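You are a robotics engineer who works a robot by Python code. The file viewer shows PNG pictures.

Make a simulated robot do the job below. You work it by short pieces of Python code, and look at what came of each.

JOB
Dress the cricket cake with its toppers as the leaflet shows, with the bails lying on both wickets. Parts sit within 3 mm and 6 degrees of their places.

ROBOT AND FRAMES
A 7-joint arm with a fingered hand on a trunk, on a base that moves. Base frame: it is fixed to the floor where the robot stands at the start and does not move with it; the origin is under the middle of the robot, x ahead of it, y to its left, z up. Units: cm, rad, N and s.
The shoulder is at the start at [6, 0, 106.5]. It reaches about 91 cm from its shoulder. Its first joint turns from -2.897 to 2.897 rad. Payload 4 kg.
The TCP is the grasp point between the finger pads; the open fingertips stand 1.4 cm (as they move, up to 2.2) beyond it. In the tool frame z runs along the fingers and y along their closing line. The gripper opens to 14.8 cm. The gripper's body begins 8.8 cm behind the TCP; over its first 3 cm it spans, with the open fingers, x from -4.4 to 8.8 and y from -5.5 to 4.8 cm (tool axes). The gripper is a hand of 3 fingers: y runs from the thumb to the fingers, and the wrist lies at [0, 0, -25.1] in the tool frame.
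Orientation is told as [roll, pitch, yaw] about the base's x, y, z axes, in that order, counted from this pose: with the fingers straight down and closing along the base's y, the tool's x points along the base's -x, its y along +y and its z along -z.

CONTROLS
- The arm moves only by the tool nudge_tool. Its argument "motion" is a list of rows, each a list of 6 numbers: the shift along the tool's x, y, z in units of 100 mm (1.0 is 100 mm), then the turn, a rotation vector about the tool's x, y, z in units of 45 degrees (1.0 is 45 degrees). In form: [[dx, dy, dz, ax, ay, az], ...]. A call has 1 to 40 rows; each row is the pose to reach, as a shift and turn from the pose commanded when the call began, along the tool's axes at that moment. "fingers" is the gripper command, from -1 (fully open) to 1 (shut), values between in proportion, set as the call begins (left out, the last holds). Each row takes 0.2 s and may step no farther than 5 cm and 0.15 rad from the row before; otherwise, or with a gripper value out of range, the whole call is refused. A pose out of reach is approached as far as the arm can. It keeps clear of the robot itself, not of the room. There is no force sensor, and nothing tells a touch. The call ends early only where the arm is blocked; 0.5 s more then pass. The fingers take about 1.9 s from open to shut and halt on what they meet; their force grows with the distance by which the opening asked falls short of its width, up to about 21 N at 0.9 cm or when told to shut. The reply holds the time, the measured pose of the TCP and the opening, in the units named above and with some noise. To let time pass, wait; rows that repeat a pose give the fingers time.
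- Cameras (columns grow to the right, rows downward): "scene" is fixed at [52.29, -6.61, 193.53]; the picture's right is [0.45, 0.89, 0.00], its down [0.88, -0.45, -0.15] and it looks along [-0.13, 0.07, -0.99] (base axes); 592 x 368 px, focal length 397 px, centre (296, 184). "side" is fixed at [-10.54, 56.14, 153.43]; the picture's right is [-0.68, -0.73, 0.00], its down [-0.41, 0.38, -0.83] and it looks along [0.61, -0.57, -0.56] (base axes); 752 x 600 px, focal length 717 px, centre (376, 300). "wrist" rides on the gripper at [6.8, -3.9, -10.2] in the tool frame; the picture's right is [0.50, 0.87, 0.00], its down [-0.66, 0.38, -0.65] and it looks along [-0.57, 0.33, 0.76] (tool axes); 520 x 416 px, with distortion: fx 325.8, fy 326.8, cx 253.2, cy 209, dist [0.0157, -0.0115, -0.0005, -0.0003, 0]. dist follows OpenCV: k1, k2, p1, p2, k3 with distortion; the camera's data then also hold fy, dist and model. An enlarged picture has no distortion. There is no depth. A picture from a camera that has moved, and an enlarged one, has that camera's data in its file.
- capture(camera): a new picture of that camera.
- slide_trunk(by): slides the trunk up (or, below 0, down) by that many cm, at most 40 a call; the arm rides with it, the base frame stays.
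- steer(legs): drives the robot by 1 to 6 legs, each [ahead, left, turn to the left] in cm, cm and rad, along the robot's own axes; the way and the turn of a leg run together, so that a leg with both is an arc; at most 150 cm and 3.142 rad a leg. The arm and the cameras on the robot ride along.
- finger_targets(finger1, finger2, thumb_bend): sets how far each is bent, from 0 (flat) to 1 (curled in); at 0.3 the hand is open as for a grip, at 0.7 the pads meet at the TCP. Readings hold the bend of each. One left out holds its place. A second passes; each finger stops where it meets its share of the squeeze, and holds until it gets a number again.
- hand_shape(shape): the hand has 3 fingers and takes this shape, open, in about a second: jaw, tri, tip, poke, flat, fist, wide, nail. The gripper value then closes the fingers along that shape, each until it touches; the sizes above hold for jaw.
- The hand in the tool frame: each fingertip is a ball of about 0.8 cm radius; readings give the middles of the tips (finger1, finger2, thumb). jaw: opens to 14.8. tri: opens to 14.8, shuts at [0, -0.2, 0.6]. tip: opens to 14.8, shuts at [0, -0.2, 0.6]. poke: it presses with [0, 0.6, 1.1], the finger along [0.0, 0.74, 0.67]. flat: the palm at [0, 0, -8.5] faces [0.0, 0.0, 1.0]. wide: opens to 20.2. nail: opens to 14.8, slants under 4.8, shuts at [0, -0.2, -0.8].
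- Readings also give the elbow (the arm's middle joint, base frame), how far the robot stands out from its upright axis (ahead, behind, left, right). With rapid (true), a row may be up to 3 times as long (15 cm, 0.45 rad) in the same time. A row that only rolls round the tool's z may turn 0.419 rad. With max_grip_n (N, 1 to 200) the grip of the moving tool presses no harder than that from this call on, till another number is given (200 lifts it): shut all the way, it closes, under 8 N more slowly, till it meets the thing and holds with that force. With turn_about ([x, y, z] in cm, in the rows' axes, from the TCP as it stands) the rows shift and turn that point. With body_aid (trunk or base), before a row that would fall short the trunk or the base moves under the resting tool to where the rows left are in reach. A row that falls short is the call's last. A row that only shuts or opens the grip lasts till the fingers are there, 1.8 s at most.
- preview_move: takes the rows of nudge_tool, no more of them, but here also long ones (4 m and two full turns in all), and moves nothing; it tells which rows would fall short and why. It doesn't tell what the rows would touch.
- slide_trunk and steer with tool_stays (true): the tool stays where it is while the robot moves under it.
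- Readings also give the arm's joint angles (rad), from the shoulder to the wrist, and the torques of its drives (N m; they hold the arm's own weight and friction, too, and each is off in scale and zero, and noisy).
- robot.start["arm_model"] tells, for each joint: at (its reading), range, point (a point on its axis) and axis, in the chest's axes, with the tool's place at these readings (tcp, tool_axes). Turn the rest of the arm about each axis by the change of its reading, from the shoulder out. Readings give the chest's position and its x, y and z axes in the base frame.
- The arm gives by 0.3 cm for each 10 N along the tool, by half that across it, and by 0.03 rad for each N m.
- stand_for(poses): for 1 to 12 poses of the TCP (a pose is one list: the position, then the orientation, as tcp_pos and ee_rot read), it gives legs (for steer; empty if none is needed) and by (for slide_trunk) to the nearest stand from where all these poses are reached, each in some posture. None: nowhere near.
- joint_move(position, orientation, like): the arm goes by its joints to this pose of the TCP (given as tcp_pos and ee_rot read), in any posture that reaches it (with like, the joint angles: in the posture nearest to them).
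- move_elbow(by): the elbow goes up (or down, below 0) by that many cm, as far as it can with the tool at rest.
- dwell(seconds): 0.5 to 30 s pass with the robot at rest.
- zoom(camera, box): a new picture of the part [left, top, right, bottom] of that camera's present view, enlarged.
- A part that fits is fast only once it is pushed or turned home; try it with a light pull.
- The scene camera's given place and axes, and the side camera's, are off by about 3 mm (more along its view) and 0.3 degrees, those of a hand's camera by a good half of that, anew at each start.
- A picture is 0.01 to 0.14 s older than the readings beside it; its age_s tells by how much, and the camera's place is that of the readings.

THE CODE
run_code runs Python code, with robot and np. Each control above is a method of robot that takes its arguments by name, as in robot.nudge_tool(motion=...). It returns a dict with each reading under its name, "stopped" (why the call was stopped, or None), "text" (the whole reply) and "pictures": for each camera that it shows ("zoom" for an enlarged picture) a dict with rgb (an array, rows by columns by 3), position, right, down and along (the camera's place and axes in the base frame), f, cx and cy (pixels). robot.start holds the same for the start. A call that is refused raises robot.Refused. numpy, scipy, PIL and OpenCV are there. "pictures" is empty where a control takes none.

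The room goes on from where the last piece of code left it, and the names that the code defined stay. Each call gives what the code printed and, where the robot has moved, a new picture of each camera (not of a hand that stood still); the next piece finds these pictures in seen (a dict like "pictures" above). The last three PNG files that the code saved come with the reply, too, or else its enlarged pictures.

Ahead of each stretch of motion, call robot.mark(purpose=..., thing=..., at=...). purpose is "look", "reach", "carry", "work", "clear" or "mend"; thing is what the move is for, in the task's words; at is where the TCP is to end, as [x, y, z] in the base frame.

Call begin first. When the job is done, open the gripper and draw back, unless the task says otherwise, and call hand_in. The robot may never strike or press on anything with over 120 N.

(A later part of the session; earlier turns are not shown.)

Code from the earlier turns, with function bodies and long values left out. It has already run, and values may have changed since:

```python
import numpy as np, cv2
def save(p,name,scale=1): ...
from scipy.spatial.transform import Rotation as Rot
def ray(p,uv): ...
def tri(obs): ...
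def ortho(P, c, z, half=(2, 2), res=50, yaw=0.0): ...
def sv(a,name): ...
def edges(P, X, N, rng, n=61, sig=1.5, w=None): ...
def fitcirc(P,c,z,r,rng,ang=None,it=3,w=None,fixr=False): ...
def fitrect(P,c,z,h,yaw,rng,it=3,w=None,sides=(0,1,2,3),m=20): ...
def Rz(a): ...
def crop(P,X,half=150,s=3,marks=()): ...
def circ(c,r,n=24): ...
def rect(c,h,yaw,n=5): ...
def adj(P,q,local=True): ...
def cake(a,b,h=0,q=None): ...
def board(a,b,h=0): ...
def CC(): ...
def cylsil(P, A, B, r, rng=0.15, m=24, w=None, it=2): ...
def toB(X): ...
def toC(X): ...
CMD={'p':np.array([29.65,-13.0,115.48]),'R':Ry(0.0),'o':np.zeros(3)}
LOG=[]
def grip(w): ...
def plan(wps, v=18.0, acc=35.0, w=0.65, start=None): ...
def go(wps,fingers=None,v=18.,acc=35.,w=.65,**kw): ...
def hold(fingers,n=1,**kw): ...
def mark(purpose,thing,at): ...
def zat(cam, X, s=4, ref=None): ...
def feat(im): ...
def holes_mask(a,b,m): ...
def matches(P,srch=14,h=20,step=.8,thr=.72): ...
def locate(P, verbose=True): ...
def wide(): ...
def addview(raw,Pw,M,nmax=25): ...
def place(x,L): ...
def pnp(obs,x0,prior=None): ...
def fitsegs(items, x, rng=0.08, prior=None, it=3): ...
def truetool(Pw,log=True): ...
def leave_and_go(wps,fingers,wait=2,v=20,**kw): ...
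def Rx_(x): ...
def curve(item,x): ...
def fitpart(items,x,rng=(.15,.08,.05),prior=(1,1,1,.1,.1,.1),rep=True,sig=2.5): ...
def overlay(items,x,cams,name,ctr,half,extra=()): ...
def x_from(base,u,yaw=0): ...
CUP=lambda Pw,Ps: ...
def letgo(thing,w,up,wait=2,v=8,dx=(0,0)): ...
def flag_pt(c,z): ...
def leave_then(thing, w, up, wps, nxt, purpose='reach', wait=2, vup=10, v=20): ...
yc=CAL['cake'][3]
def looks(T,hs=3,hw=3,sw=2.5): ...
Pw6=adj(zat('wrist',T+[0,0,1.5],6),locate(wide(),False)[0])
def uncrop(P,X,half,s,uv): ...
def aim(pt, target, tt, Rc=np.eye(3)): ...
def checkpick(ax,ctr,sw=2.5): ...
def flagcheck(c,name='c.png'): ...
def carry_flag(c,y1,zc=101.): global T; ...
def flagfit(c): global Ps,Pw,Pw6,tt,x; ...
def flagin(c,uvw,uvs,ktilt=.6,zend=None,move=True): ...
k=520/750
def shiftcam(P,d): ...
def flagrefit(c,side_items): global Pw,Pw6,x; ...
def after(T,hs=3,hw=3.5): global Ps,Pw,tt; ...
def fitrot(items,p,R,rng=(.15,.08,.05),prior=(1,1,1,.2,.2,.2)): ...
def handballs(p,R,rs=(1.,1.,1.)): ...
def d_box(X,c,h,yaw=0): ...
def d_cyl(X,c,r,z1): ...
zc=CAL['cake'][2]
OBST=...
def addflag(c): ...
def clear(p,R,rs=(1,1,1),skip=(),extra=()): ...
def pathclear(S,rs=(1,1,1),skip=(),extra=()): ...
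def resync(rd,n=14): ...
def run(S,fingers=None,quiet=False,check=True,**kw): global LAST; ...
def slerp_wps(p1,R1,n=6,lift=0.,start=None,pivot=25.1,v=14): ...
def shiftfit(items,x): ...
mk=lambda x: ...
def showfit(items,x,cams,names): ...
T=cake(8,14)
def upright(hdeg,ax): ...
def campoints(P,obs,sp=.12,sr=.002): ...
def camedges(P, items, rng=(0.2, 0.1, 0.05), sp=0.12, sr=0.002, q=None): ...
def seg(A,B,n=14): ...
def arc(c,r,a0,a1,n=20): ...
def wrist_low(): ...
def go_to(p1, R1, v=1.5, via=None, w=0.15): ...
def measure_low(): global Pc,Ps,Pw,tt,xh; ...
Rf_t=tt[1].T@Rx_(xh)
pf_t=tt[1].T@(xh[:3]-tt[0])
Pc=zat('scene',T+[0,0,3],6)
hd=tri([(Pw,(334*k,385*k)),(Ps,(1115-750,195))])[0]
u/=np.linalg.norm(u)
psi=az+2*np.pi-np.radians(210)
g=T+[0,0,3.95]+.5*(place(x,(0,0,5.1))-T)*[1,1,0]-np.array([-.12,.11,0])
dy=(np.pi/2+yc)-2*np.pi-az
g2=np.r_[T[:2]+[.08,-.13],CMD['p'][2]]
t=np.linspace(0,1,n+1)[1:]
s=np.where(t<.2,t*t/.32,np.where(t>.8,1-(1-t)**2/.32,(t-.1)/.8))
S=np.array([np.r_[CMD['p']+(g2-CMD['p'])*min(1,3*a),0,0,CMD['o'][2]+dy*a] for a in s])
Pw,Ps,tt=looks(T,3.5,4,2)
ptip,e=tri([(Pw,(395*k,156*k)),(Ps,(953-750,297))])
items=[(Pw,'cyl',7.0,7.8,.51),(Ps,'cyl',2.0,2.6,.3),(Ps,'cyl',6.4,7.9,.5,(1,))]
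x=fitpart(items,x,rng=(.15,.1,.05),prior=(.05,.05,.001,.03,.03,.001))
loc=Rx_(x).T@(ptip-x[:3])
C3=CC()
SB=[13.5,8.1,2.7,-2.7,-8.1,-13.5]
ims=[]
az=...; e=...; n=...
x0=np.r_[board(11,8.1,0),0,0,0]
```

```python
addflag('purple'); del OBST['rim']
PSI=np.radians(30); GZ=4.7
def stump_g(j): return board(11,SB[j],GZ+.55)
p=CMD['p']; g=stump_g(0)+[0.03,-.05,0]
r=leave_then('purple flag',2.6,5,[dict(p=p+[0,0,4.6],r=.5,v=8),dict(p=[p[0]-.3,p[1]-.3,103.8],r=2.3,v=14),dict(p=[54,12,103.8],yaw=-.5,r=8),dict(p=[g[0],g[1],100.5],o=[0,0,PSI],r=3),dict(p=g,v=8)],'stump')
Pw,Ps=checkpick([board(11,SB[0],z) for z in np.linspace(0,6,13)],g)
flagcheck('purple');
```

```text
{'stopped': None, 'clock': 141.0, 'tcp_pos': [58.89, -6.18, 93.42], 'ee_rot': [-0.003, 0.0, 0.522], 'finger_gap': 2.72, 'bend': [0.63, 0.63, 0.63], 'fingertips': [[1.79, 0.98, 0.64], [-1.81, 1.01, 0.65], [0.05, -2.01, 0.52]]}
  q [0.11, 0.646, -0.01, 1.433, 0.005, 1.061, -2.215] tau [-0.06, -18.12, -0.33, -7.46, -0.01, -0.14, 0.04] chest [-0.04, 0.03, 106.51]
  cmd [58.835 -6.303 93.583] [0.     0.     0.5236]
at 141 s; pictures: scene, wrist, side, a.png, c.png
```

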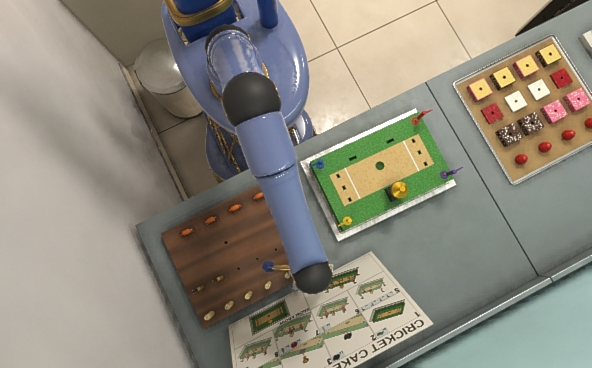

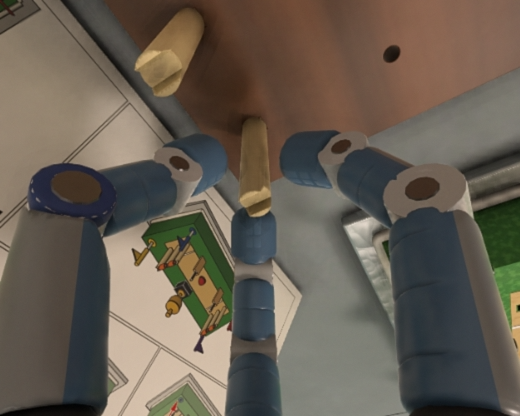

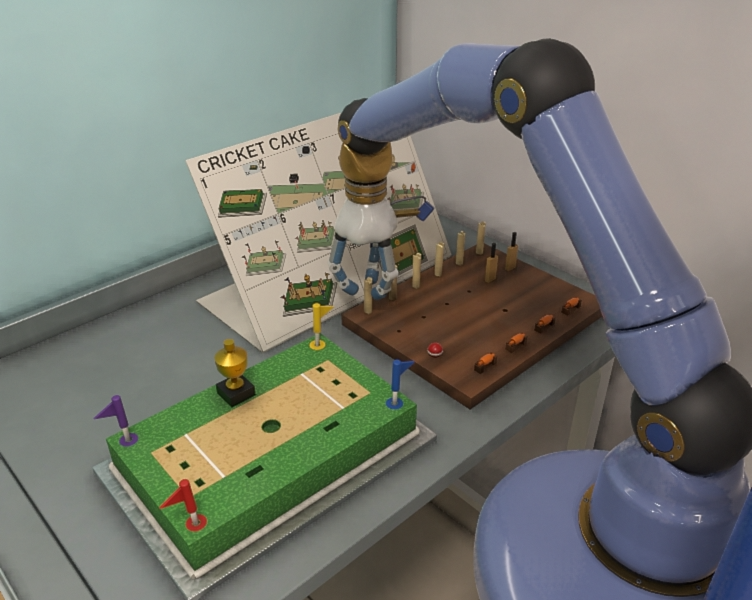

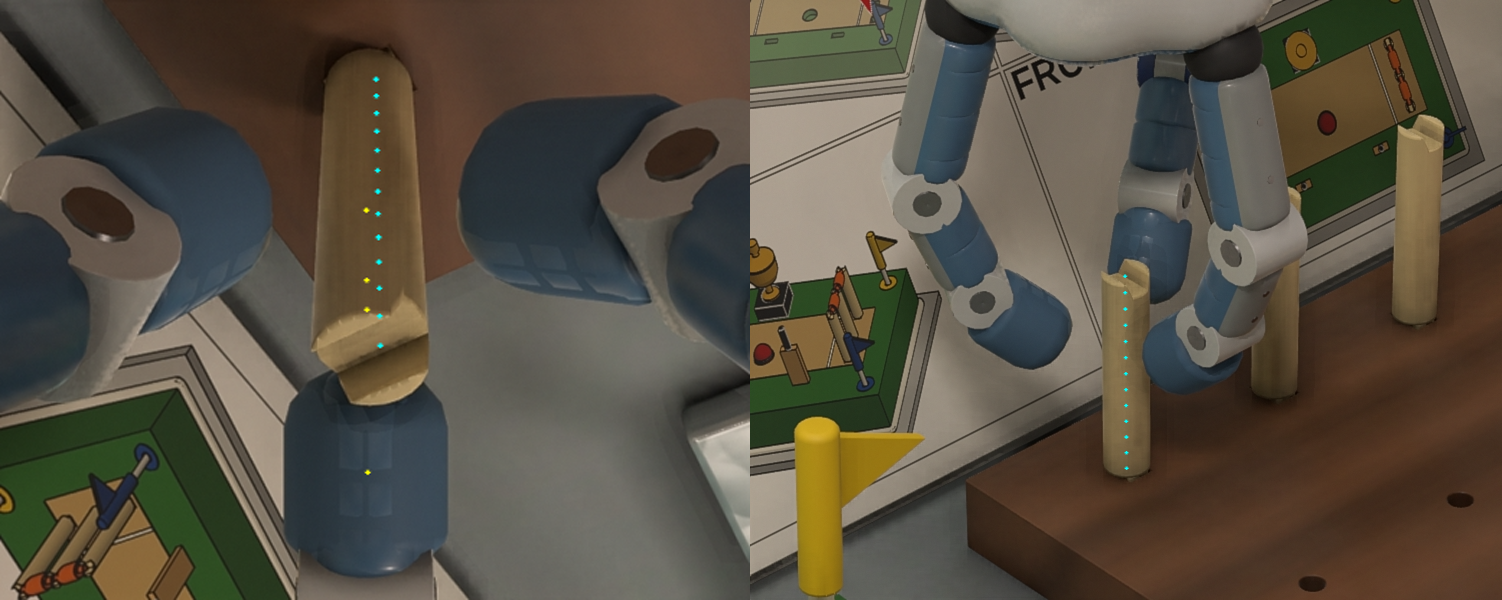

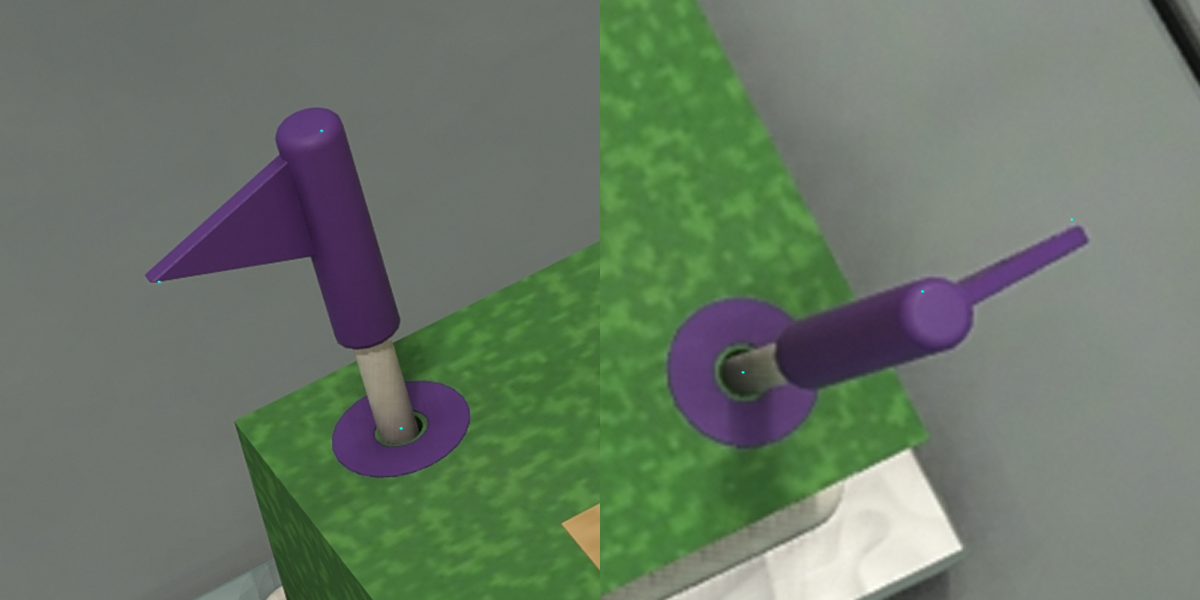

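```python
def stumpballs(): return [('stump',(0,0,z),.62) for z in(-.3,1,2.5,4,5.5,6.5)]
def carry_stump(ab,via=None,hz=99.75,off=(0.05,-.08),dyaw=0.):
    global T
    T=cake(*ab); p=CMD['p']; e=np.r_[T[:2]+off,hz]
    wps=[dict(p=p+[0,0,2.2],v=5,r=.3),dict(p=[p[0]-.5,p[1]+.5,101.5],r=3.5,v=14)]+([dict(p=via,r=12)] if via is not None else [])+[dict(p=[e[0],e[1],101.8],yaw=PSI+yc+dyaw,r=1.5),dict(p=e,v=6)]
    S=plan(wps,v=20); pc=pathclear(S,(1.2,)*3,extra=stumpballs(),skip=('table','cake')); print(len(S),pc); assert all(v[0]>.7 for v in pc.values())
    r=hold(grip(.8),1,max_grip_n=8,quiet=True); print(r['finger_gap'],r['fingertips'])
    mark('carry','stump',T+[0,0,GZ+.55]); return run(S)
def stumplook():
    global Pw,Ps,Pw6,tt,Pc
    Ps=zat('side',T+[0,0,3.8],6); Ww=wide(); q,M=locate(Ww); tt=truetool(adj(Ww,q)); Pw=adj(zat('wrist',tt[0],5),q); Pw6=adj(zat('wrist',T+[0,0,1.2],6),q)
r=carry_stump((3.4,11),via=[46,20,101.5]); stumplook(); save(Pw,'a.png',1.4); save(Pw6,'b.png',1.4); save(Ps,'c.png')
```

```text
17 {'yellow': (-0.45, 'stump', 7.5), 'trophy': (2.33, 'f21', 11.5), 'purple': (2.18, 'f21', 17.0)}
Traceback (most recent call last):
  File "code87", line 13, in <module>
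    r=carry_stump((3.4,11),via=[46,20,101.5]); stumplook(); save(Pw,'a.png',1.4); save(Pw6,'b.png',1.4); save(Ps,'c.png')
  File "code87", line 7, in carry_stump
    S=plan(wps,v=20); pc=pathclear(S,(1.2,)*3,extra=stumpballs(),skip=('table','cake')); print(len(S),pc); assert all(v[0]>.7 for v in pc.values())
                                                                                                                  ~~~^^^^^^^^^^^^^^^^^^^^^^^^^^^^^^
AssertionError
at 141 s; pictures: none, as the robot has not moved
```

```python
r=carry_stump((3.4,11),via=[45.5,5,101.5]); stumplook(); save(Pw,'a.png',1.4); save(Pw6,'b.png',1.4); save(Ps,'c.png')
```

```text
18 {'yellow': (2.99, 'f20.25', 7.5), 'trophy': (1.93, 'stump', 13.5), 'purple': (2.18, 'f21', 18.0)}
1.36 [[1.07, 0.6, 0.52], [-1.14, 0.65, 0.43], [-0.01, -1.23, 0.53]]
{'stopped': None, 'clock': 146.2, 'tcp_pos': [49.83, 33.11, 99.77], 'ee_rot': [0.0, -0.001, 0.495], 'finger_gap': 1.29, 'bend': [0.68, 0.68, 0.67], 'fingertips': [[1.01, 0.6, 0.55], [-1.14, 0.65, 0.43], [0.0, -1.1, 0.38]]}
  q [-0.548, 0.644, 0.164, 1.246, -0.105, 1.26, -1.354] tau [0.15, -18.42, 1.0, -8.01, 0.05, -0.09, 0.02] chest [-0.04, 0.05, 106.54]
  cmd [49.774 33.079 99.75 ] [0.     0.     0.4944]
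locate n 142 med err 0.0055 q [ 0.1047 -0.1457  0.0009 -0.0045  0.0022  0.0019]
true-cmd [-0.046  0.108 -0.037] [0.0031 0.0006 0.0036]
at 146 s; pictures: scene, wrist, side, a.png, b.png, c.png
```

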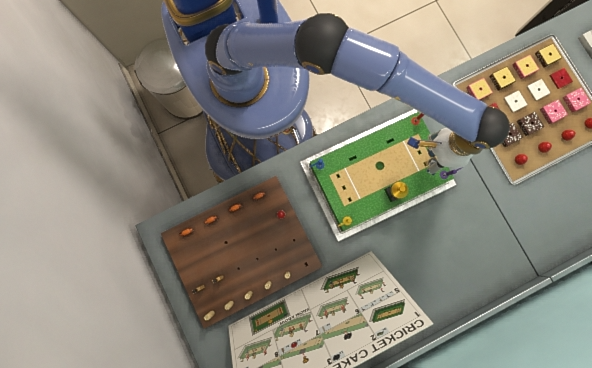

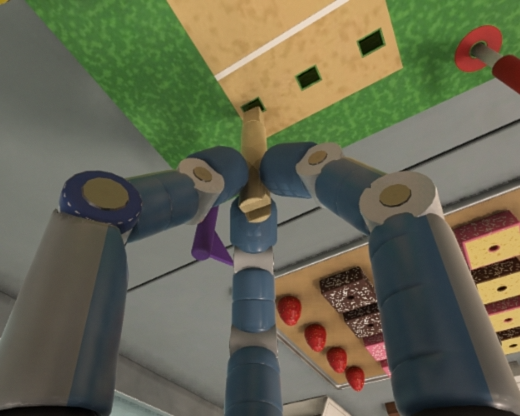

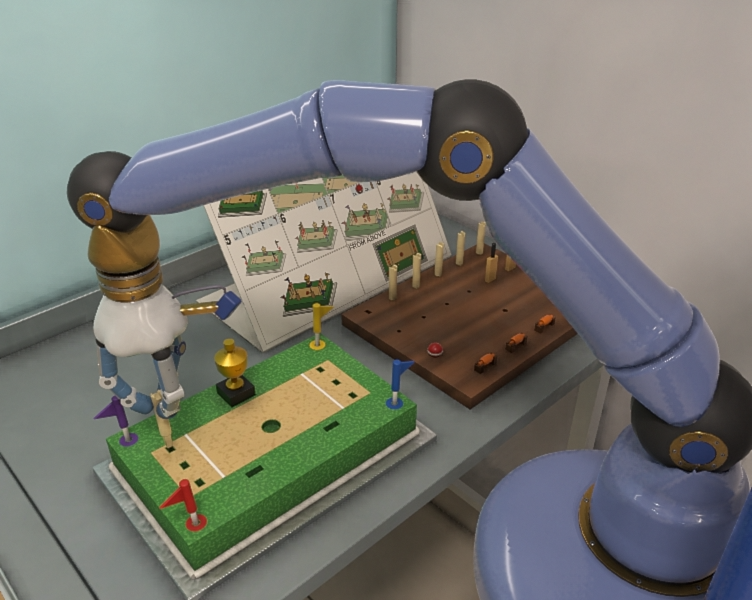

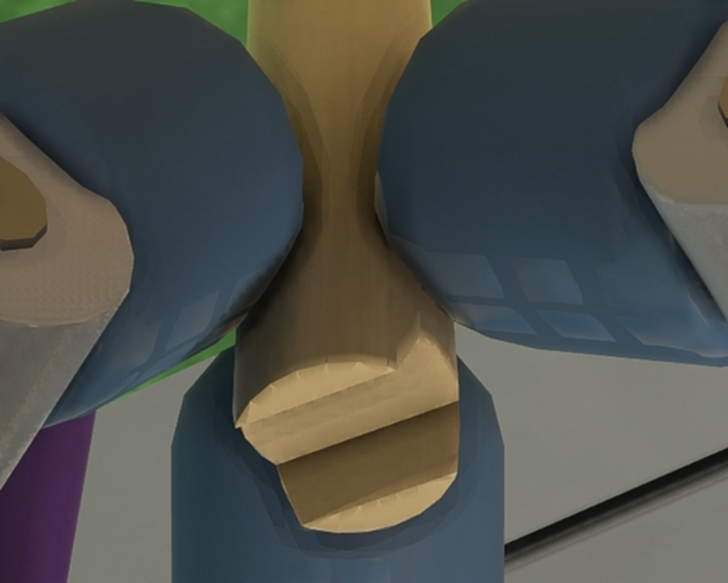

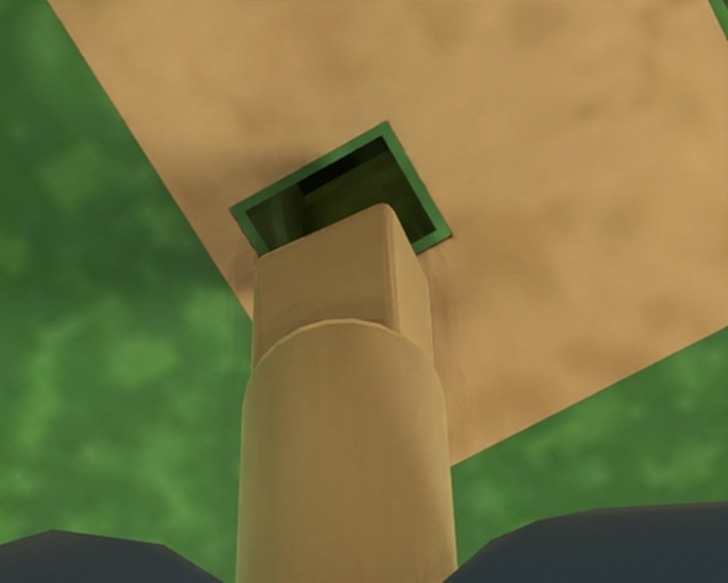

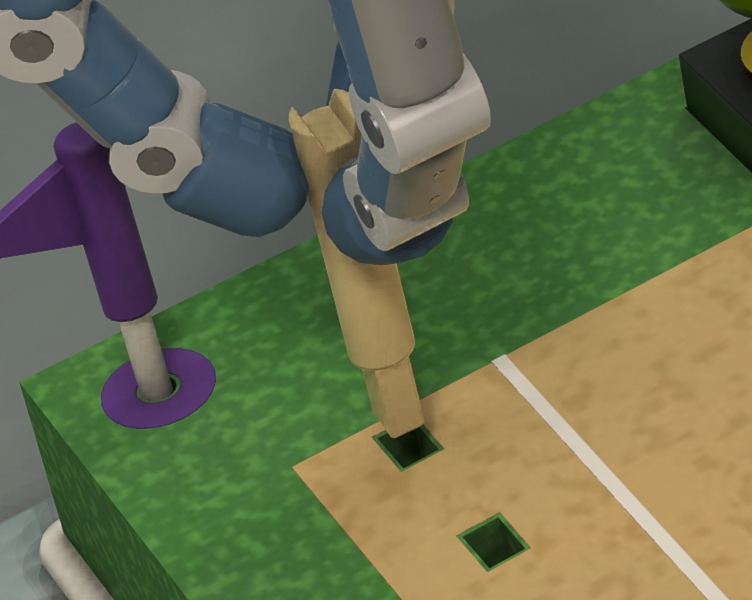

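```python
def holefix(P,T,h=(.6,.45),sides=(0,1,2,3)):
    # shift the camera so that the hole's outline sits where the model has it
    c,hh,y,e=fitrect(P,T,T[2],h,yc,.06,sides=sides); return c,hh,y,e
# neighbouring hole tells the outline's size
print([ (toC(c).round(3),hh.round(3),round(y,3)) for c,hh,y,e in [fitrect(Ps,cake(0,11),zc,(.6,.45),yc,.05,w=(1,0,0))]])
c1=tri([(Pw6,(386/1.4,203/1.4)),(Ps,(423,424))]); print('corner -x-y',toC(c1[0]),c1[1])
SD_={'hx':.5,'hy':.35,'Lp':1.8}
def stump_items(hx,hy,Lp,side_top=True):
    it=[(Pw6,'seg',(-hx+.1,-hy,0),(hx-.1,-hy,0)),(Pw6,'seg',(-hx,-hy+.08,0),(-hx,hy-.08,0)),(Pw6,'seg',(hx,-hy,.15),(hx,-hy,Lp-.5)),(Pw6,'seg',(-hx,hy,.15),(-hx,hy,Lp-.9)),
        (Pw6,'cyl',Lp+.2,Lp+1.8,.62),(Pw6,'arc',Lp,.6,-60,60),
        (Ps,'seg',(-hx,-hy+.08,0),(-hx,hy-.08,0)),(Ps,'seg',(hx,hy,.15),(hx,hy,Lp-.6)),(Ps,'seg',(-hx,-hy,.15),(-hx,-hy,Lp-.4)),(Ps,'cyl',Lp+.2,Lp+2.3,.62),
        (Pw,'cyl',Lp+5.3,Lp+5.5,.62)]
    return it
x=np.r_[c1[0]+Rz(yc)@[.5,.35,0],0,0,yc]
items=stump_items(**SD_); x=fitpart(items,x,rng=(.12,.07,.05),prior=(.3,.3,.3,.05,.05,.1)); print(toC(x[:3]),x[3:5],x[5]-yc)
def stumpshow(items,x):
    overlay(items,x,[Pw6,Ps],'a.png',place(x,(0,0,1)),1.6,[rect(T,(.535,.385),yc,3)])
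stumpshow(items,x)
for it in items:
    P,L,X,N=curve(it,x); off,st=edges(P,X,N,.05); out=L.copy(); out[:,2]=0; sg=np.sign((N*(out@Rx_(x).T)).sum(1)); print(it[1],np.round(it[2],2),np.median(off*sg).round(3),np.median(st).round(1))
```

```text
[(array([-0.004, 11.006,  0.   ]), array([0.611, 0.462]), np.float64(-0.032))]
corner -x-y [ 2.93602173 10.77902034  0.71398872] [0.020073353991145133, 0.020073353991136415]
res [0.007, 0.008, 0.031, 0.011, 0.001, 0.005, 0.008, 0.002, 0.001, 0.004, 0.002]
[ 3.42605249 11.05538281  0.72492133] [-0.01453253  0.00046657] -0.12162807292797834
seg [-0.4  -0.35  0.  ] 0.006 11.1
seg [-0.5  -0.27  0.  ] 0.008 13.7
seg [ 0.5  -0.35  0.15] -0.031 5.4
seg [-0.5   0.35  0.15] -0.011 5.0
cyl 2.0 0.001 6.2
arc 1.8 0.004 5.6
seg [-0.5  -0.27  0.  ] -0.007 8.4
seg [0.5  0.35 0.15] 0.002 2.6
seg [-0.5  -0.35  0.15] -0.002 7.4
cyl 2.0 0.003 6.0
cyl 7.1 0.0 8.4
at 146 s; pictures: a.png
```

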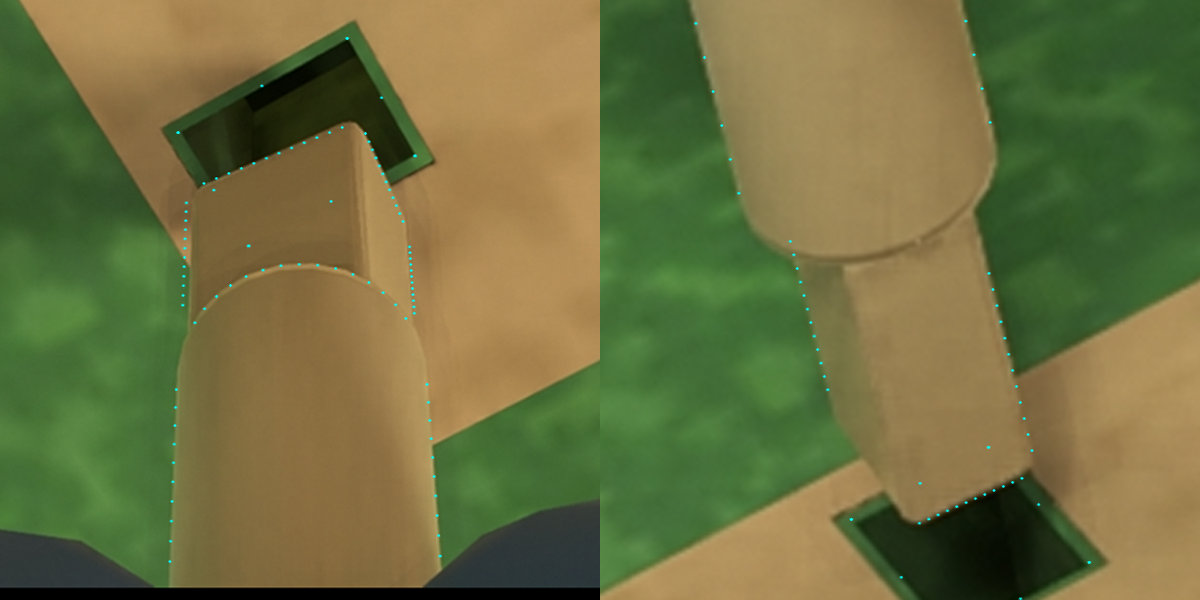

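```python
SD_={'hx':.49,'hy':.345,'Lp':1.8}
def online(P,uv,x,zl):
    R=Rx_(x); o=R.T@(P['position']-x[:3]); d=R.T@ray(P,np.array(uv,float)); return o+d*(zl-o[2])/d[2]
for zl in(7.3,7.4,7.5):
    print(zl,[online(Pw,np.array(uv)/1.4,x,zl).round(3) for uv in[(277,465),(458,402)]])
for zl in(7.7,7.8,7.9):
    print(zl,[online(Pw,np.array(uv)/1.4,x,zl).round(3) for uv in[(303,527),(456,472),(240,428),(393,370)]])
print([ (Rx_(x).T@(tri([(Pw,np.array(a)/1.4),(Ps,b)])[0]-x[:3])).round(3) for a,b in[((303,527),(292,108)),((456,472),(303,131)),((240,428),(337,90))]])
```

```text
7.3 [array([0.605, 0.423, 7.3  ]), array([-0.514,  0.386,  7.3  ])]
7.4 [array([0.567, 0.339, 7.4  ]), array([-0.54 ,  0.303,  7.4  ])]
7.5 [array([0.529, 0.256, 7.5  ]), array([-0.566,  0.221,  7.5  ])]
7.7 [array([0.51 , 0.578, 7.7  ]), array([-0.428,  0.526,  7.7  ]), array([ 0.528, -0.237,  7.7  ]), array([-0.383, -0.29 ,  7.7  ])]
7.8 [array([0.471, 0.49 , 7.8  ]), array([-0.456,  0.438,  7.8  ]), array([ 0.489, -0.316,  7.8  ]), array([-0.411, -0.369,  7.8  ])]
7.9 [array([0.433, 0.401, 7.9  ]), array([-0.485,  0.35 ,  7.9  ]), array([ 0.45 , -0.396,  7.9  ]), array([-0.44 , -0.448,  7.9  ])]
[array([0.448, 0.439, 7.855]), array([-0.41 ,  0.463,  7.87 ]), array([ 0.439, -0.404,  7.886])]
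at 146 s; pictures: none, as the robot has not moved
```

```python
def stump_items():
    hx,hy,Lp,c=.5,.35,1.8,.018
    return [(Pw6,'seg',(-hx+.1,-hy+.005,0),(hx-.1,-hy+.005,0)),(Pw6,'seg',(-hx+.005,-hy+.08,0),(-hx+.005,hy-.08,0)),(Pw6,'seg',(hx-c,-hy+c,.15),(hx-c,-hy+c,Lp-.5)),(Pw6,'seg',(-hx+c,hy-c,.15),(-hx+c,hy-c,Lp-.9)),
        (Pw6,'cyl',Lp+.2,Lp+1.8,.62),(Pw6,'arc',Lp,.6,-60,60),
        (Ps,'seg',(-hx+.005,-hy+.08,0),(-hx+.005,hy-.08,0)),(Ps,'seg',(hx-c,hy-c,.15),(hx-c,hy-c,Lp-.6)),(Ps,'seg',(-hx+c,-hy+c,.15),(-hx+c,-hy+c,Lp-.4)),(Ps,'cyl',Lp+.2,Lp+2.3,.62),
        (Pw,'cyl',Lp+5.3,Lp+5.5,.62),(Pw,'seg',(-.48,.305,7.42),(.48,.305,7.42)),(Pw,'seg',(-.38,.43,7.86),(.38,.43,7.86))]
items=stump_items(); x=fitpart(items,x,rng=(.07,.05,.04),prior=(.3,.3,.3,.05,.05,.3)); print(toC(x[:3]),x[3:5],x[5]-yc)
for it in items:
    P,L,X,N=curve(it,x); off,st=edges(P,X,N,.04); out=L.copy(); out[:,2]=0; sg=np.sign((N*(out@Rx_(x).T)).sum(1)); o=off*sg; print(it[1],np.round(it[2],2),np.median(o).round(3),'slope',(np.polyfit(np.linspace(0,1,len(o)),o,1)[0]).round(3),np.median(st).round(1))
def stumpshow(items,x):
    ims=[]
    for P,c,h in[(Pw6,place(x,(0,0,1)),1.5),(Ps,place(x,(0,0,1)),1.5),(Pw,place(x,(0,0,7.4)),1.0)]:
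        hf=h*P['f']/np.linalg.norm(c-P['position']); ims.append(cv2.resize(crop(P,c,hf,250/hf,[curve(it,x)[2] for it in items if it[0] is P]+[rect(T,(.535,.385),yc,3)]),(500,500)))
    sv(np.hstack(ims),'a.png')
stumpshow(items,x)
```

```text
res [0.007, 0.005, 0.005, 0.001, 0.001, 0.004, 0.014, 0.003, 0.001, 0.004, 0.001, 0.004, 0.009]
[ 3.42053313 11.05591026  0.71570865] [-0.01447829  0.0022811 ] -0.06915192661231123
seg [-0.4  -0.34  0.  ] 0.007 slope 0.011 9.2
seg [-0.5  -0.27  0.  ] 0.005 slope -0.007 13.2
seg [ 0.48 -0.33  0.15] -0.006 slope 0.011 4.6
seg [-0.48  0.33  0.15] -0.002 slope 0.003 4.1
cyl 2.0 0.001 slope -0.004 5.3
arc 1.8 0.001 slope -0.006 5.3
seg [-0.5  -0.27  0.  ] -0.014 slope 0.001 6.4
seg [0.48 0.33 0.15] 0.004 slope 0.007 1.9
seg [-0.48 -0.33  0.15] 0.001 slope 0.009 5.0
cyl 2.0 0.003 slope 0.005 4.8
cyl 7.1 -0.001 slope 0.016 6.4
seg [-0.48  0.3   7.42] 0.004 slope -0.009 13.7
seg [-0.38  0.43  7.86] -0.009 slope -0.009 6.7
at 146 s; pictures: a.png
```

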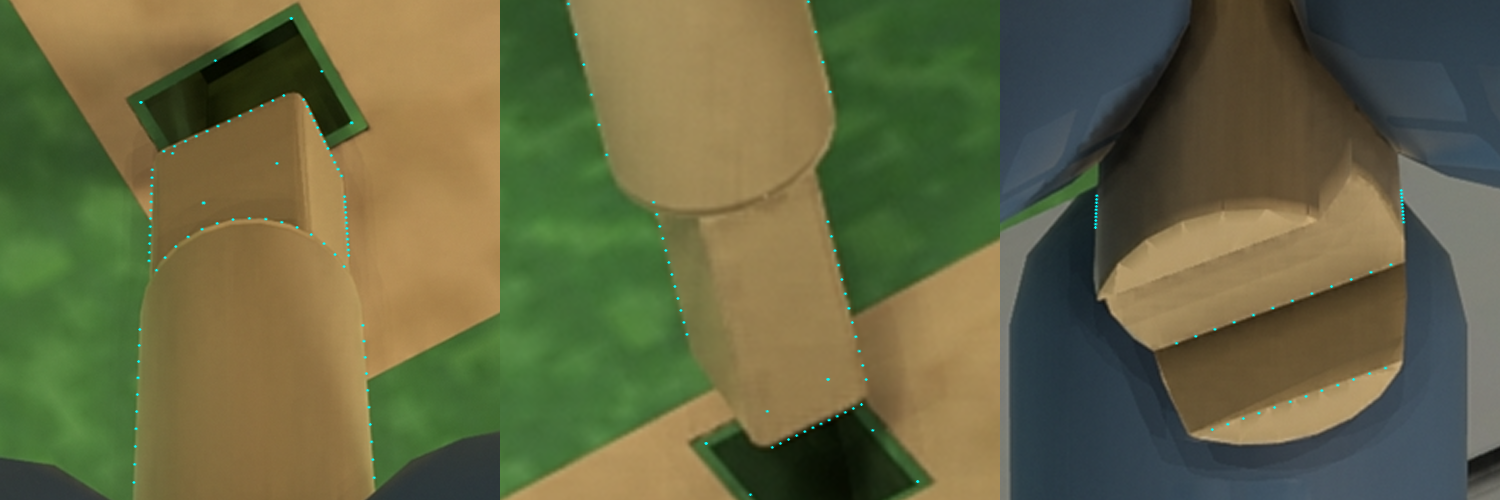

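```python
def part_in_hand():
    global Rf_t,pf_t
    Rf_t=tt[1].T@Rx_(x); pf_t=tt[1].T@(x[:3]-tt[0])
def predicted(): return np.r_[tt[0]+tt[1]@pf_t,Rot.from_matrix(tt[1]@Rf_t).as_euler('xyz')]
def report(T):
    e=toC(x[:3])-toC(T); print('tip error',e.round(3),'tilt',Rx_(x)[:2,2].round(4),'yaw',round(x[5]-yc,4)); return e
def stumpfit(x0,rng=(.1,.07,.05,.04),drop=()):
    global x,items
    items=[it for i,it in enumerate(stump_items()) if i not in drop]; x=fitpart(items,x0,rng=rng,prior=(.2,.2,.2,.03,.03,.3)); stumpshow(items,x); part_in_hand(); return report(T)
def align(T,z,ktilt=0.,kyaw=1.,v=1.2):
    u=Rx_(x)[:,2]; Rc=Rz(kyaw*(yc-x[5]))@Rot.from_rotvec(ktilt*np.cross(u,[0,0,1])).as_matrix(); p1,o1=aim(x[:3],T+[0,0,z],tt,Rc)
    p=CMD['p']; o=CMD['o']; n=max(3,int(np.ceil(abs(p1[2]-p[2])/v/.2))); S=[]
    for i in range(1,n+1):
        a=min(1,i/max(1,n-1)); S.append(np.r_[p[:2]+(p1-p)[:2]*a,p[2]+(p1[2]-p[2])*i/n,o+(o1-o)*a])
    return run(np.array(S),quiet=True)
part_in_hand(); r=align(T,.13); stumplook(); e=stumpfit(predicted())
```

```text
locate n 139 med err 0.0057 q [ 0.0584 -0.1066 -0.1219 -0.0036  0.0046  0.0021]
true-cmd [-0.085  0.103 -0.059] [ 0.0028  0.002  -0.0013]
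res [0.002, 0.002, 0.004, 0.002, 0.001, 0.008, 0.004, 0.005, 0.006, 0.011, 0.002, 0.001, 0.015]
tip error [-0.05  -0.138  0.124] tilt [0.0034 0.037 ] yaw -0.0541
at 147 s; pictures: scene, wrist, side, a.png
```

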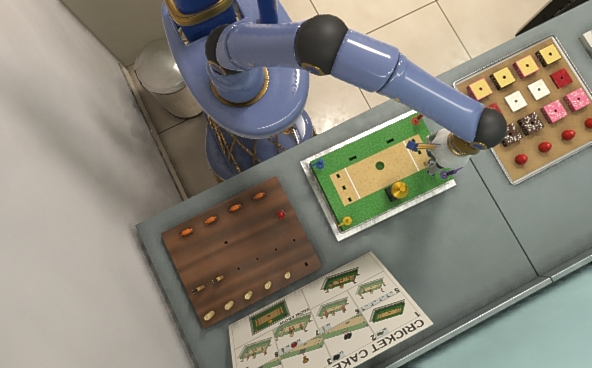

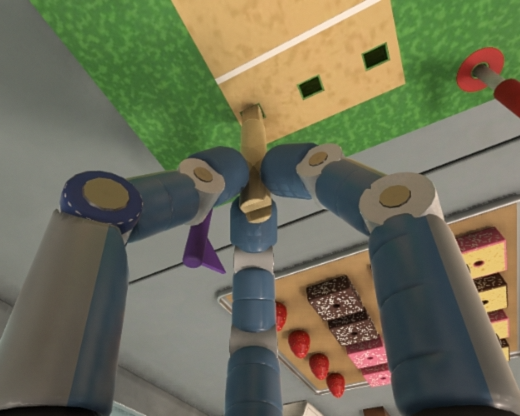

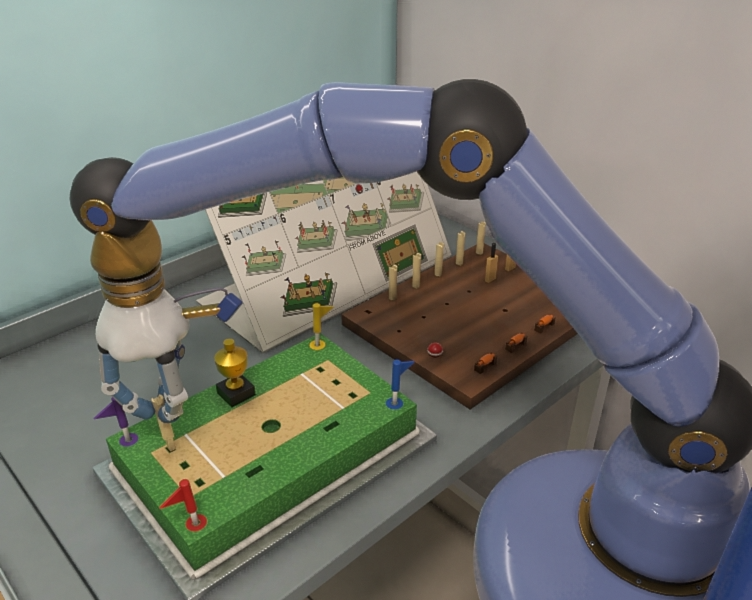

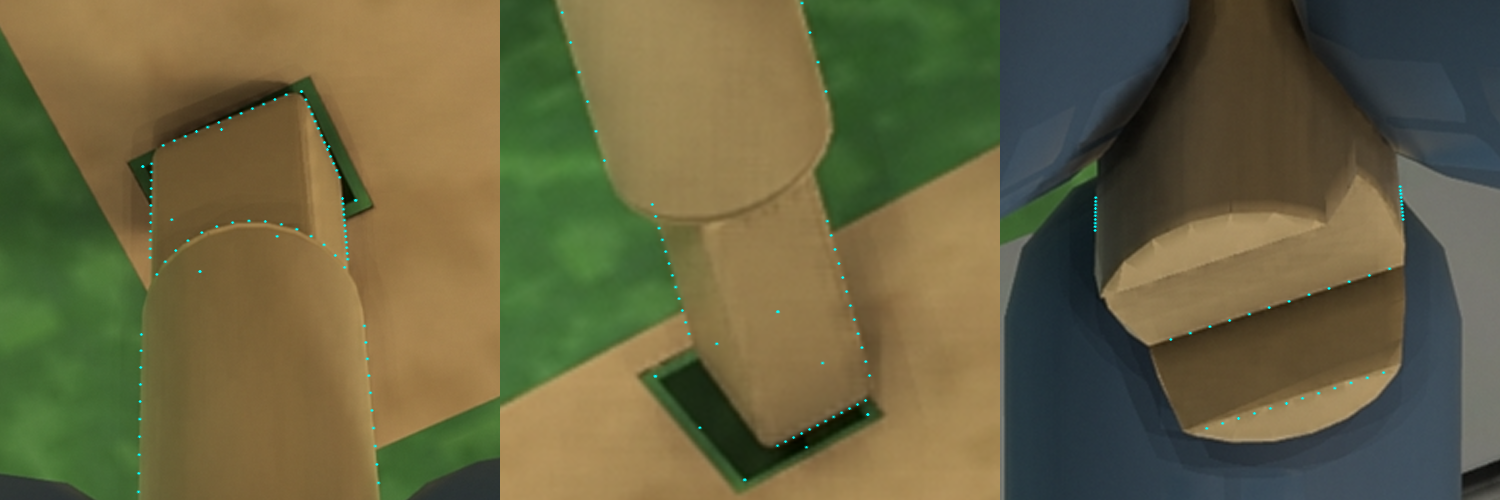

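```python
for L in LOG[-4:]: print(L['r']['clock'],L['r']['finger_gap'],L['r']['fingertips'],L['r']['bend'])
Pw_old=Pw; old=(Rf_t.copy(),pf_t.copy())
def drift(old): print('in-hand drift: tip',(pf_t-old[1]).round(3),'rot',Rot.from_matrix(Rf_t@old[0].T).as_rotvec().round(4),'axis',Rf_t[:,2].round(3),'gap',LAST['finger_gap'],LAST['fingertips'],LAST['clock'])
r=align(T,.12,ktilt=.6); stumplook(); e=stumpfit(predicted()); drift(old)
sv(np.hstack([np.asarray(Pw_old['rgb']),np.asarray(Pw['rgb'])]),'b.png')
```

```text
141.0 2.72 [[1.79, 0.98, 0.64], [-1.81, 1.01, 0.65], [0.05, -2.01, 0.52]] [0.63, 0.63, 0.63]
142.2 1.36 [[1.07, 0.6, 0.52], [-1.14, 0.65, 0.43], [-0.01, -1.23, 0.53]] [0.68, 0.68, 0.67]
146.2 1.29 [[1.01, 0.6, 0.55], [-1.14, 0.65, 0.43], [0.0, -1.1, 0.38]] [0.68, 0.68, 0.67]
147.0 1.23 [[1.01, 0.6, 0.55], [-1.13, 0.69, 0.51], [0.0, -1.1, 0.38]] [0.68, 0.68, 0.67]
locate n 143 med err 0.0059 q [-0.     -0.1515 -0.1383 -0.0053  0.0038  0.0018]
true-cmd [-0.004  0.131 -0.09 ] [0.0029 0.0016 0.0031]
res [0.004, 0.001, 0.004, 0.003, 0.002, 0.012, 0.003, 0.012, 0.018, 0.007, 0.002, 0.001, 0.015]
tip error [0.086 0.023 0.096] tilt [-0.0009  0.0149] yaw -0.0072
in-hand drift: tip [ 0.003 -0.009 -0.008] rot [ 0.0009 -0.0009  0.0116] axis [-0.022  0.034 -0.999] gap 1.23 [[1.01, 0.6, 0.55], [-1.02, 0.62, 0.47], [0.0, -1.1, 0.38]] 147.9
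at 148 s; pictures: scene, wrist, side, a.png, b.png
```

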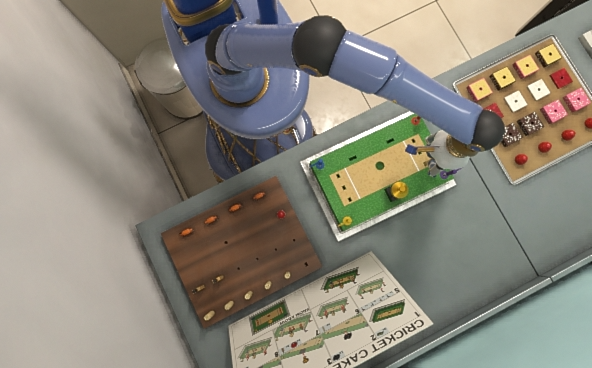

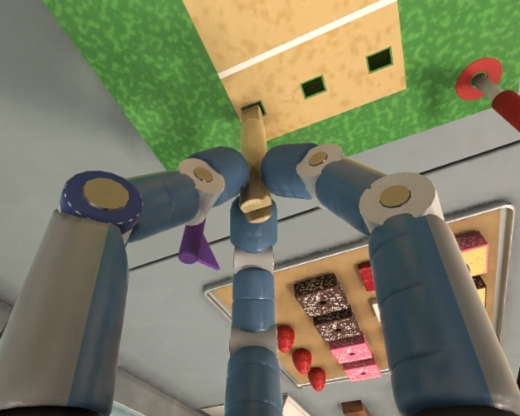

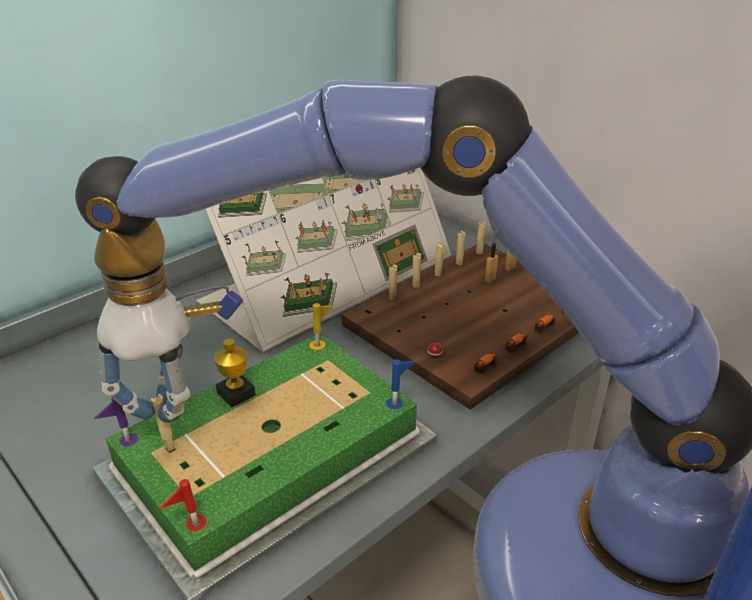

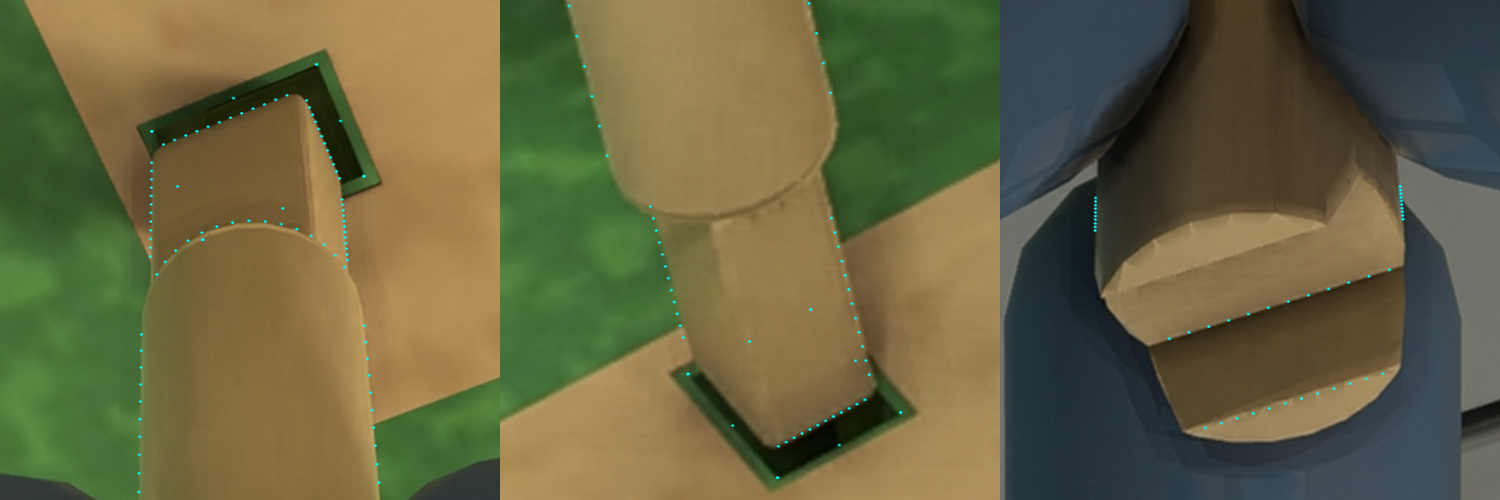

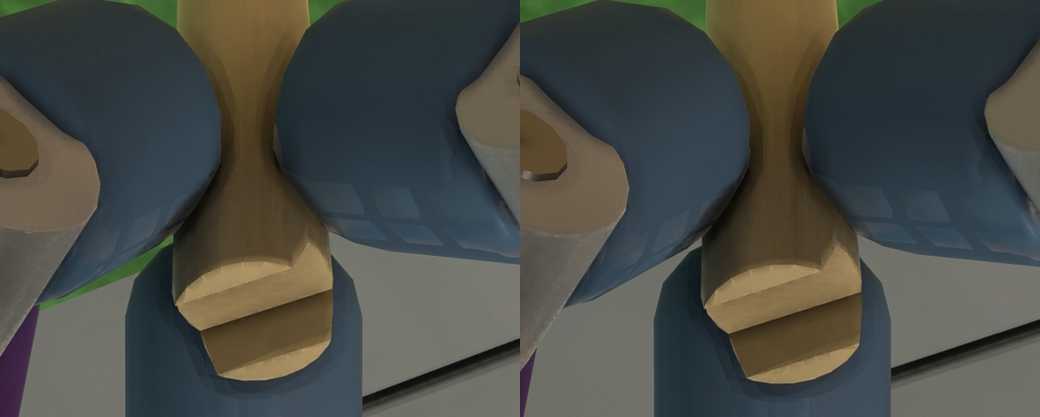

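```python
import inspect
old=(Rf_t.copy(),pf_t.copy())
mark('carry','stump',T+[0,0,GZ+.55])
r=align(T,0.06,ktilt=0.,kyaw=1.)
stumplook(); e=stumpfit(predicted()); drift(old)
```

```text
locate n 144 med err 0.0057 q [ 0.0059 -0.0522  0.0098 -0.0037  0.0054 -0.0004]
true-cmd [0.013 0.104 0.005] [0.0032 0.0016 0.0049]
res [0.001, 0.002, 0.003, 0.001, 0.0, 0.01, 0.003, 0.008, 0.006, 0.014, 0.002, 0.001, 0.014]
tip error [0.083 0.089 0.16 ] tilt [-0.0124 -0.0043] yaw -0.0101
in-hand drift: tip [-0.121  0.049 -0.002] rot [-0.0083 -0.0207  0.0114] axis [-0.002  0.025 -1.   ] gap 1.27 [[1.01, 0.6, 0.55], [-1.0, 0.55, 0.53], [0.0, -1.1, 0.38]] 148.6
at 149 s; pictures: scene, wrist, side, a.png
```

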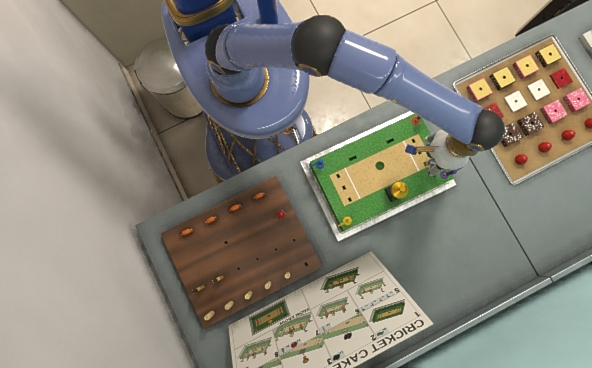

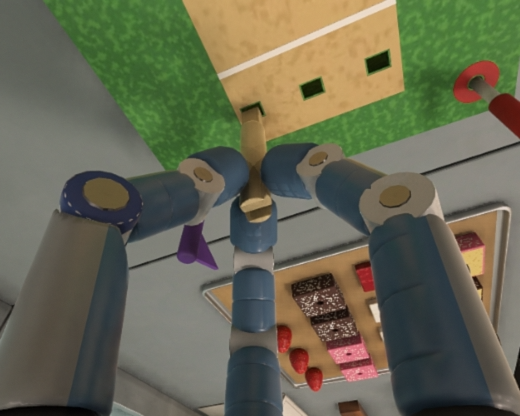

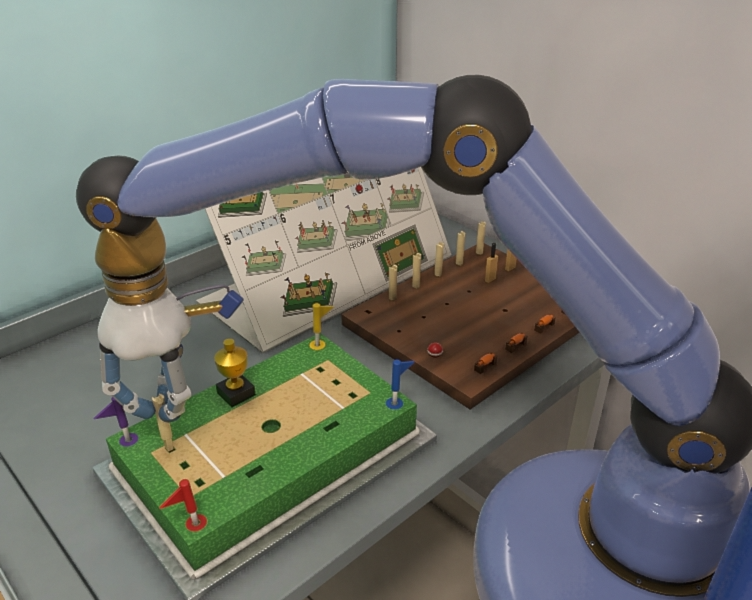

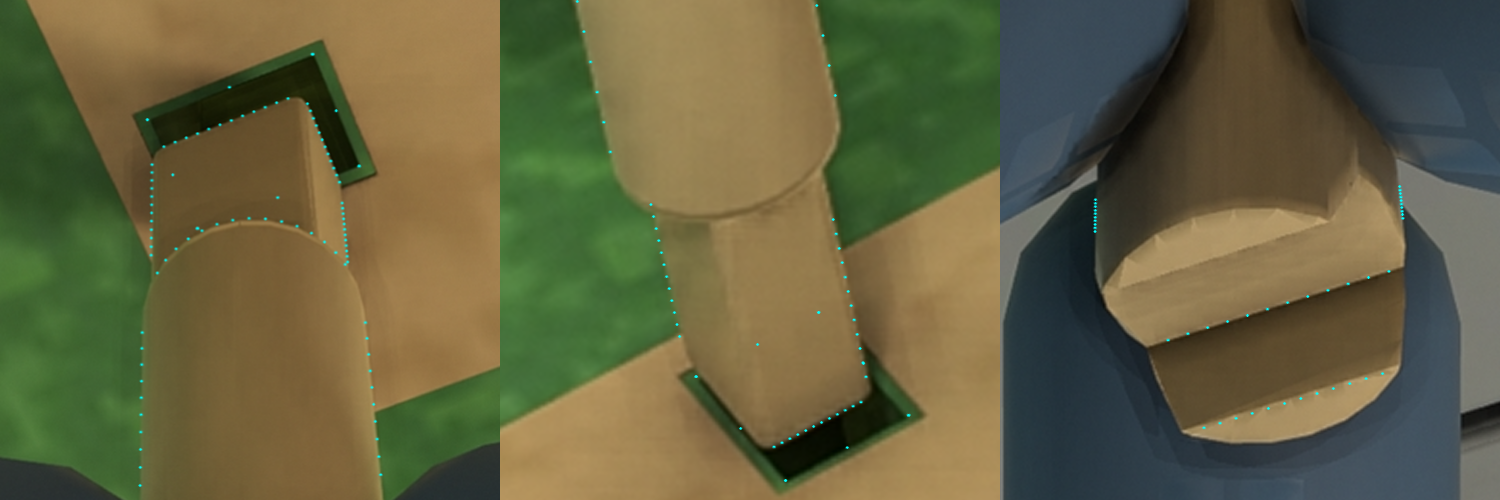

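```python
for l in LOG[-8:]:
    r=l['r']; print(r['clock'],l['cmd'].round(3),r['tcp_pos'],r['finger_gap'],r['fingertips'],r.get('finger_bend',r.get('bend')))
print(LAST.keys()); print(LAST['text'])
old=(Rf_t.copy(),pf_t.copy())
stumplook(); e=stumpfit(predicted()); drift(old)
```

```text
133.5 [54.49  35.893 96.136  0.     0.    -2.14 ] [54.49, 35.89, 96.11] 0.87 [[1.04, 0.61, 0.49], [-0.92, 0.63, 0.46], [0.0, -0.98, 0.53]] [0.68, 0.69, 0.68]
134.8 [54.49  35.893 96.136  0.     0.    -2.14 ] [54.5, 35.88, 96.13] 2.67 [[1.79, 0.98, 0.64], [-1.71, 0.97, 0.57], [0.05, -2.01, 0.52]] [0.63, 0.64, 0.63]
141.0 [58.835 -6.303 93.583  0.     0.     0.524] [58.89, -6.18, 93.42] 2.72 [[1.79, 0.98, 0.64], [-1.81, 1.01, 0.65], [0.05, -2.01, 0.52]] [0.63, 0.63, 0.63]
142.2 [58.835 -6.303 93.583  0.     0.     0.524] [58.88, -6.19, 93.46] 1.36 [[1.07, 0.6, 0.52], [-1.14, 0.65, 0.43], [-0.01, -1.23, 0.53]] [0.68, 0.68, 0.67]
146.2 [49.774 33.079 99.75   0.     0.     0.494] [49.83, 33.11, 99.77] 1.29 [[1.01, 0.6, 0.55], [-1.14, 0.65, 0.43], [0.0, -1.1, 0.38]] [0.68, 0.68, 0.67]
147.0 [49.754 33.022 99.164  0.     0.     0.564] [49.69, 33.05, 99.18] 1.23 [[1.01, 0.6, 0.55], [-1.13, 0.69, 0.51], [0.0, -1.1, 0.38]] [0.68, 0.68, 0.67]
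147.9 [49.797 33.008 99.161  0.018 -0.014  0.618] [49.71, 33.01, 99.14] 1.23 [[1.01, 0.6, 0.55], [-1.02, 0.62, 0.47], [0.0, -1.1, 0.38]] [0.68, 0.68, 0.67]
148.6 [49.71  32.987 99.125  0.018 -0.014  0.625] [49.82, 32.95, 99.2] 1.27 [[1.01, 0.6, 0.55], [-1.0, 0.55, 0.53], [0.0, -1.1, 0.38]] [0.68, 0.68, 0.67]
dict_keys(['stopped', 'text', 'clock', 'tcp_pos', 'ee_rot', 'finger_gap', 'shape', 'bend', 'fingertips', 'joint angles', 'joint torques', 'elbow', "joints allow a turn about the tool's z of", 'trunk travel left (down, up)', 'robot x, y, heading', 'stands out', 'chest position', 'chest axes', 'pictures'])
clock: 148.6
tcp_pos: [49.82, 32.95, 99.2]
ee_rot: [0.017, -0.015, 0.628]
finger_gap: 1.27
shape: jaw
bend: [0.68, 0.68, 0.67]
fingertips: [[1.01, 0.6, 0.55], [-1.0, 0.55, 0.53], [0.0, -1.1, 0.38]]
joint angles: [-0.515, 0.637, 0.201, 1.281, -0.108, 1.22, -1.485]
joint torques: [0.02, -17.26, 0.96, -8.4, 0.0, -0.04, -0.02]
elbow: [25.71, 11.92, 131.28]
joints allow a turn about the tool's z of: [5.061, -1.92]
trunk travel left (down, up): [-50.0, 9.0]
robot x, y, heading: [0.07, -0.01, -0.001]
stands out: [55.1, 28.5, 38.5, 26.1]
chest position: [-0.05, 0.05, 106.54]
chest axes: [[1.0, 0.0, -0.0001], [0.0, 1.0, -0.0002], [0.0001, 0.0002, 1.0]]
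locate n 144 med err 0.006 q [ 0.0021 -0.056   0.0097 -0.0039  0.0056 -0.0003]
true-cmd [0.014 0.102 0.004] [0.0035 0.0017 0.0049]
res [0.001, 0.002, 0.002, 0.001, 0.0, 0.01, 0.003, 0.007, 0.005, 0.015, 0.002, 0.001, 0.014]
tip error [0.083 0.088 0.16 ] tilt [-0.0123 -0.0046] yaw -0.0097
in-hand drift: tip [ 0.001 -0.    -0.001] rot [-0.      0.     -0.0003] axis [-0.002  0.025 -1.   ] gap 1.27 [[1.01, 0.6, 0.55], [-1.0, 0.55, 0.53], [0.0, -1.1, 0.38]] 148.6
at 149 s; pictures: a.png
```

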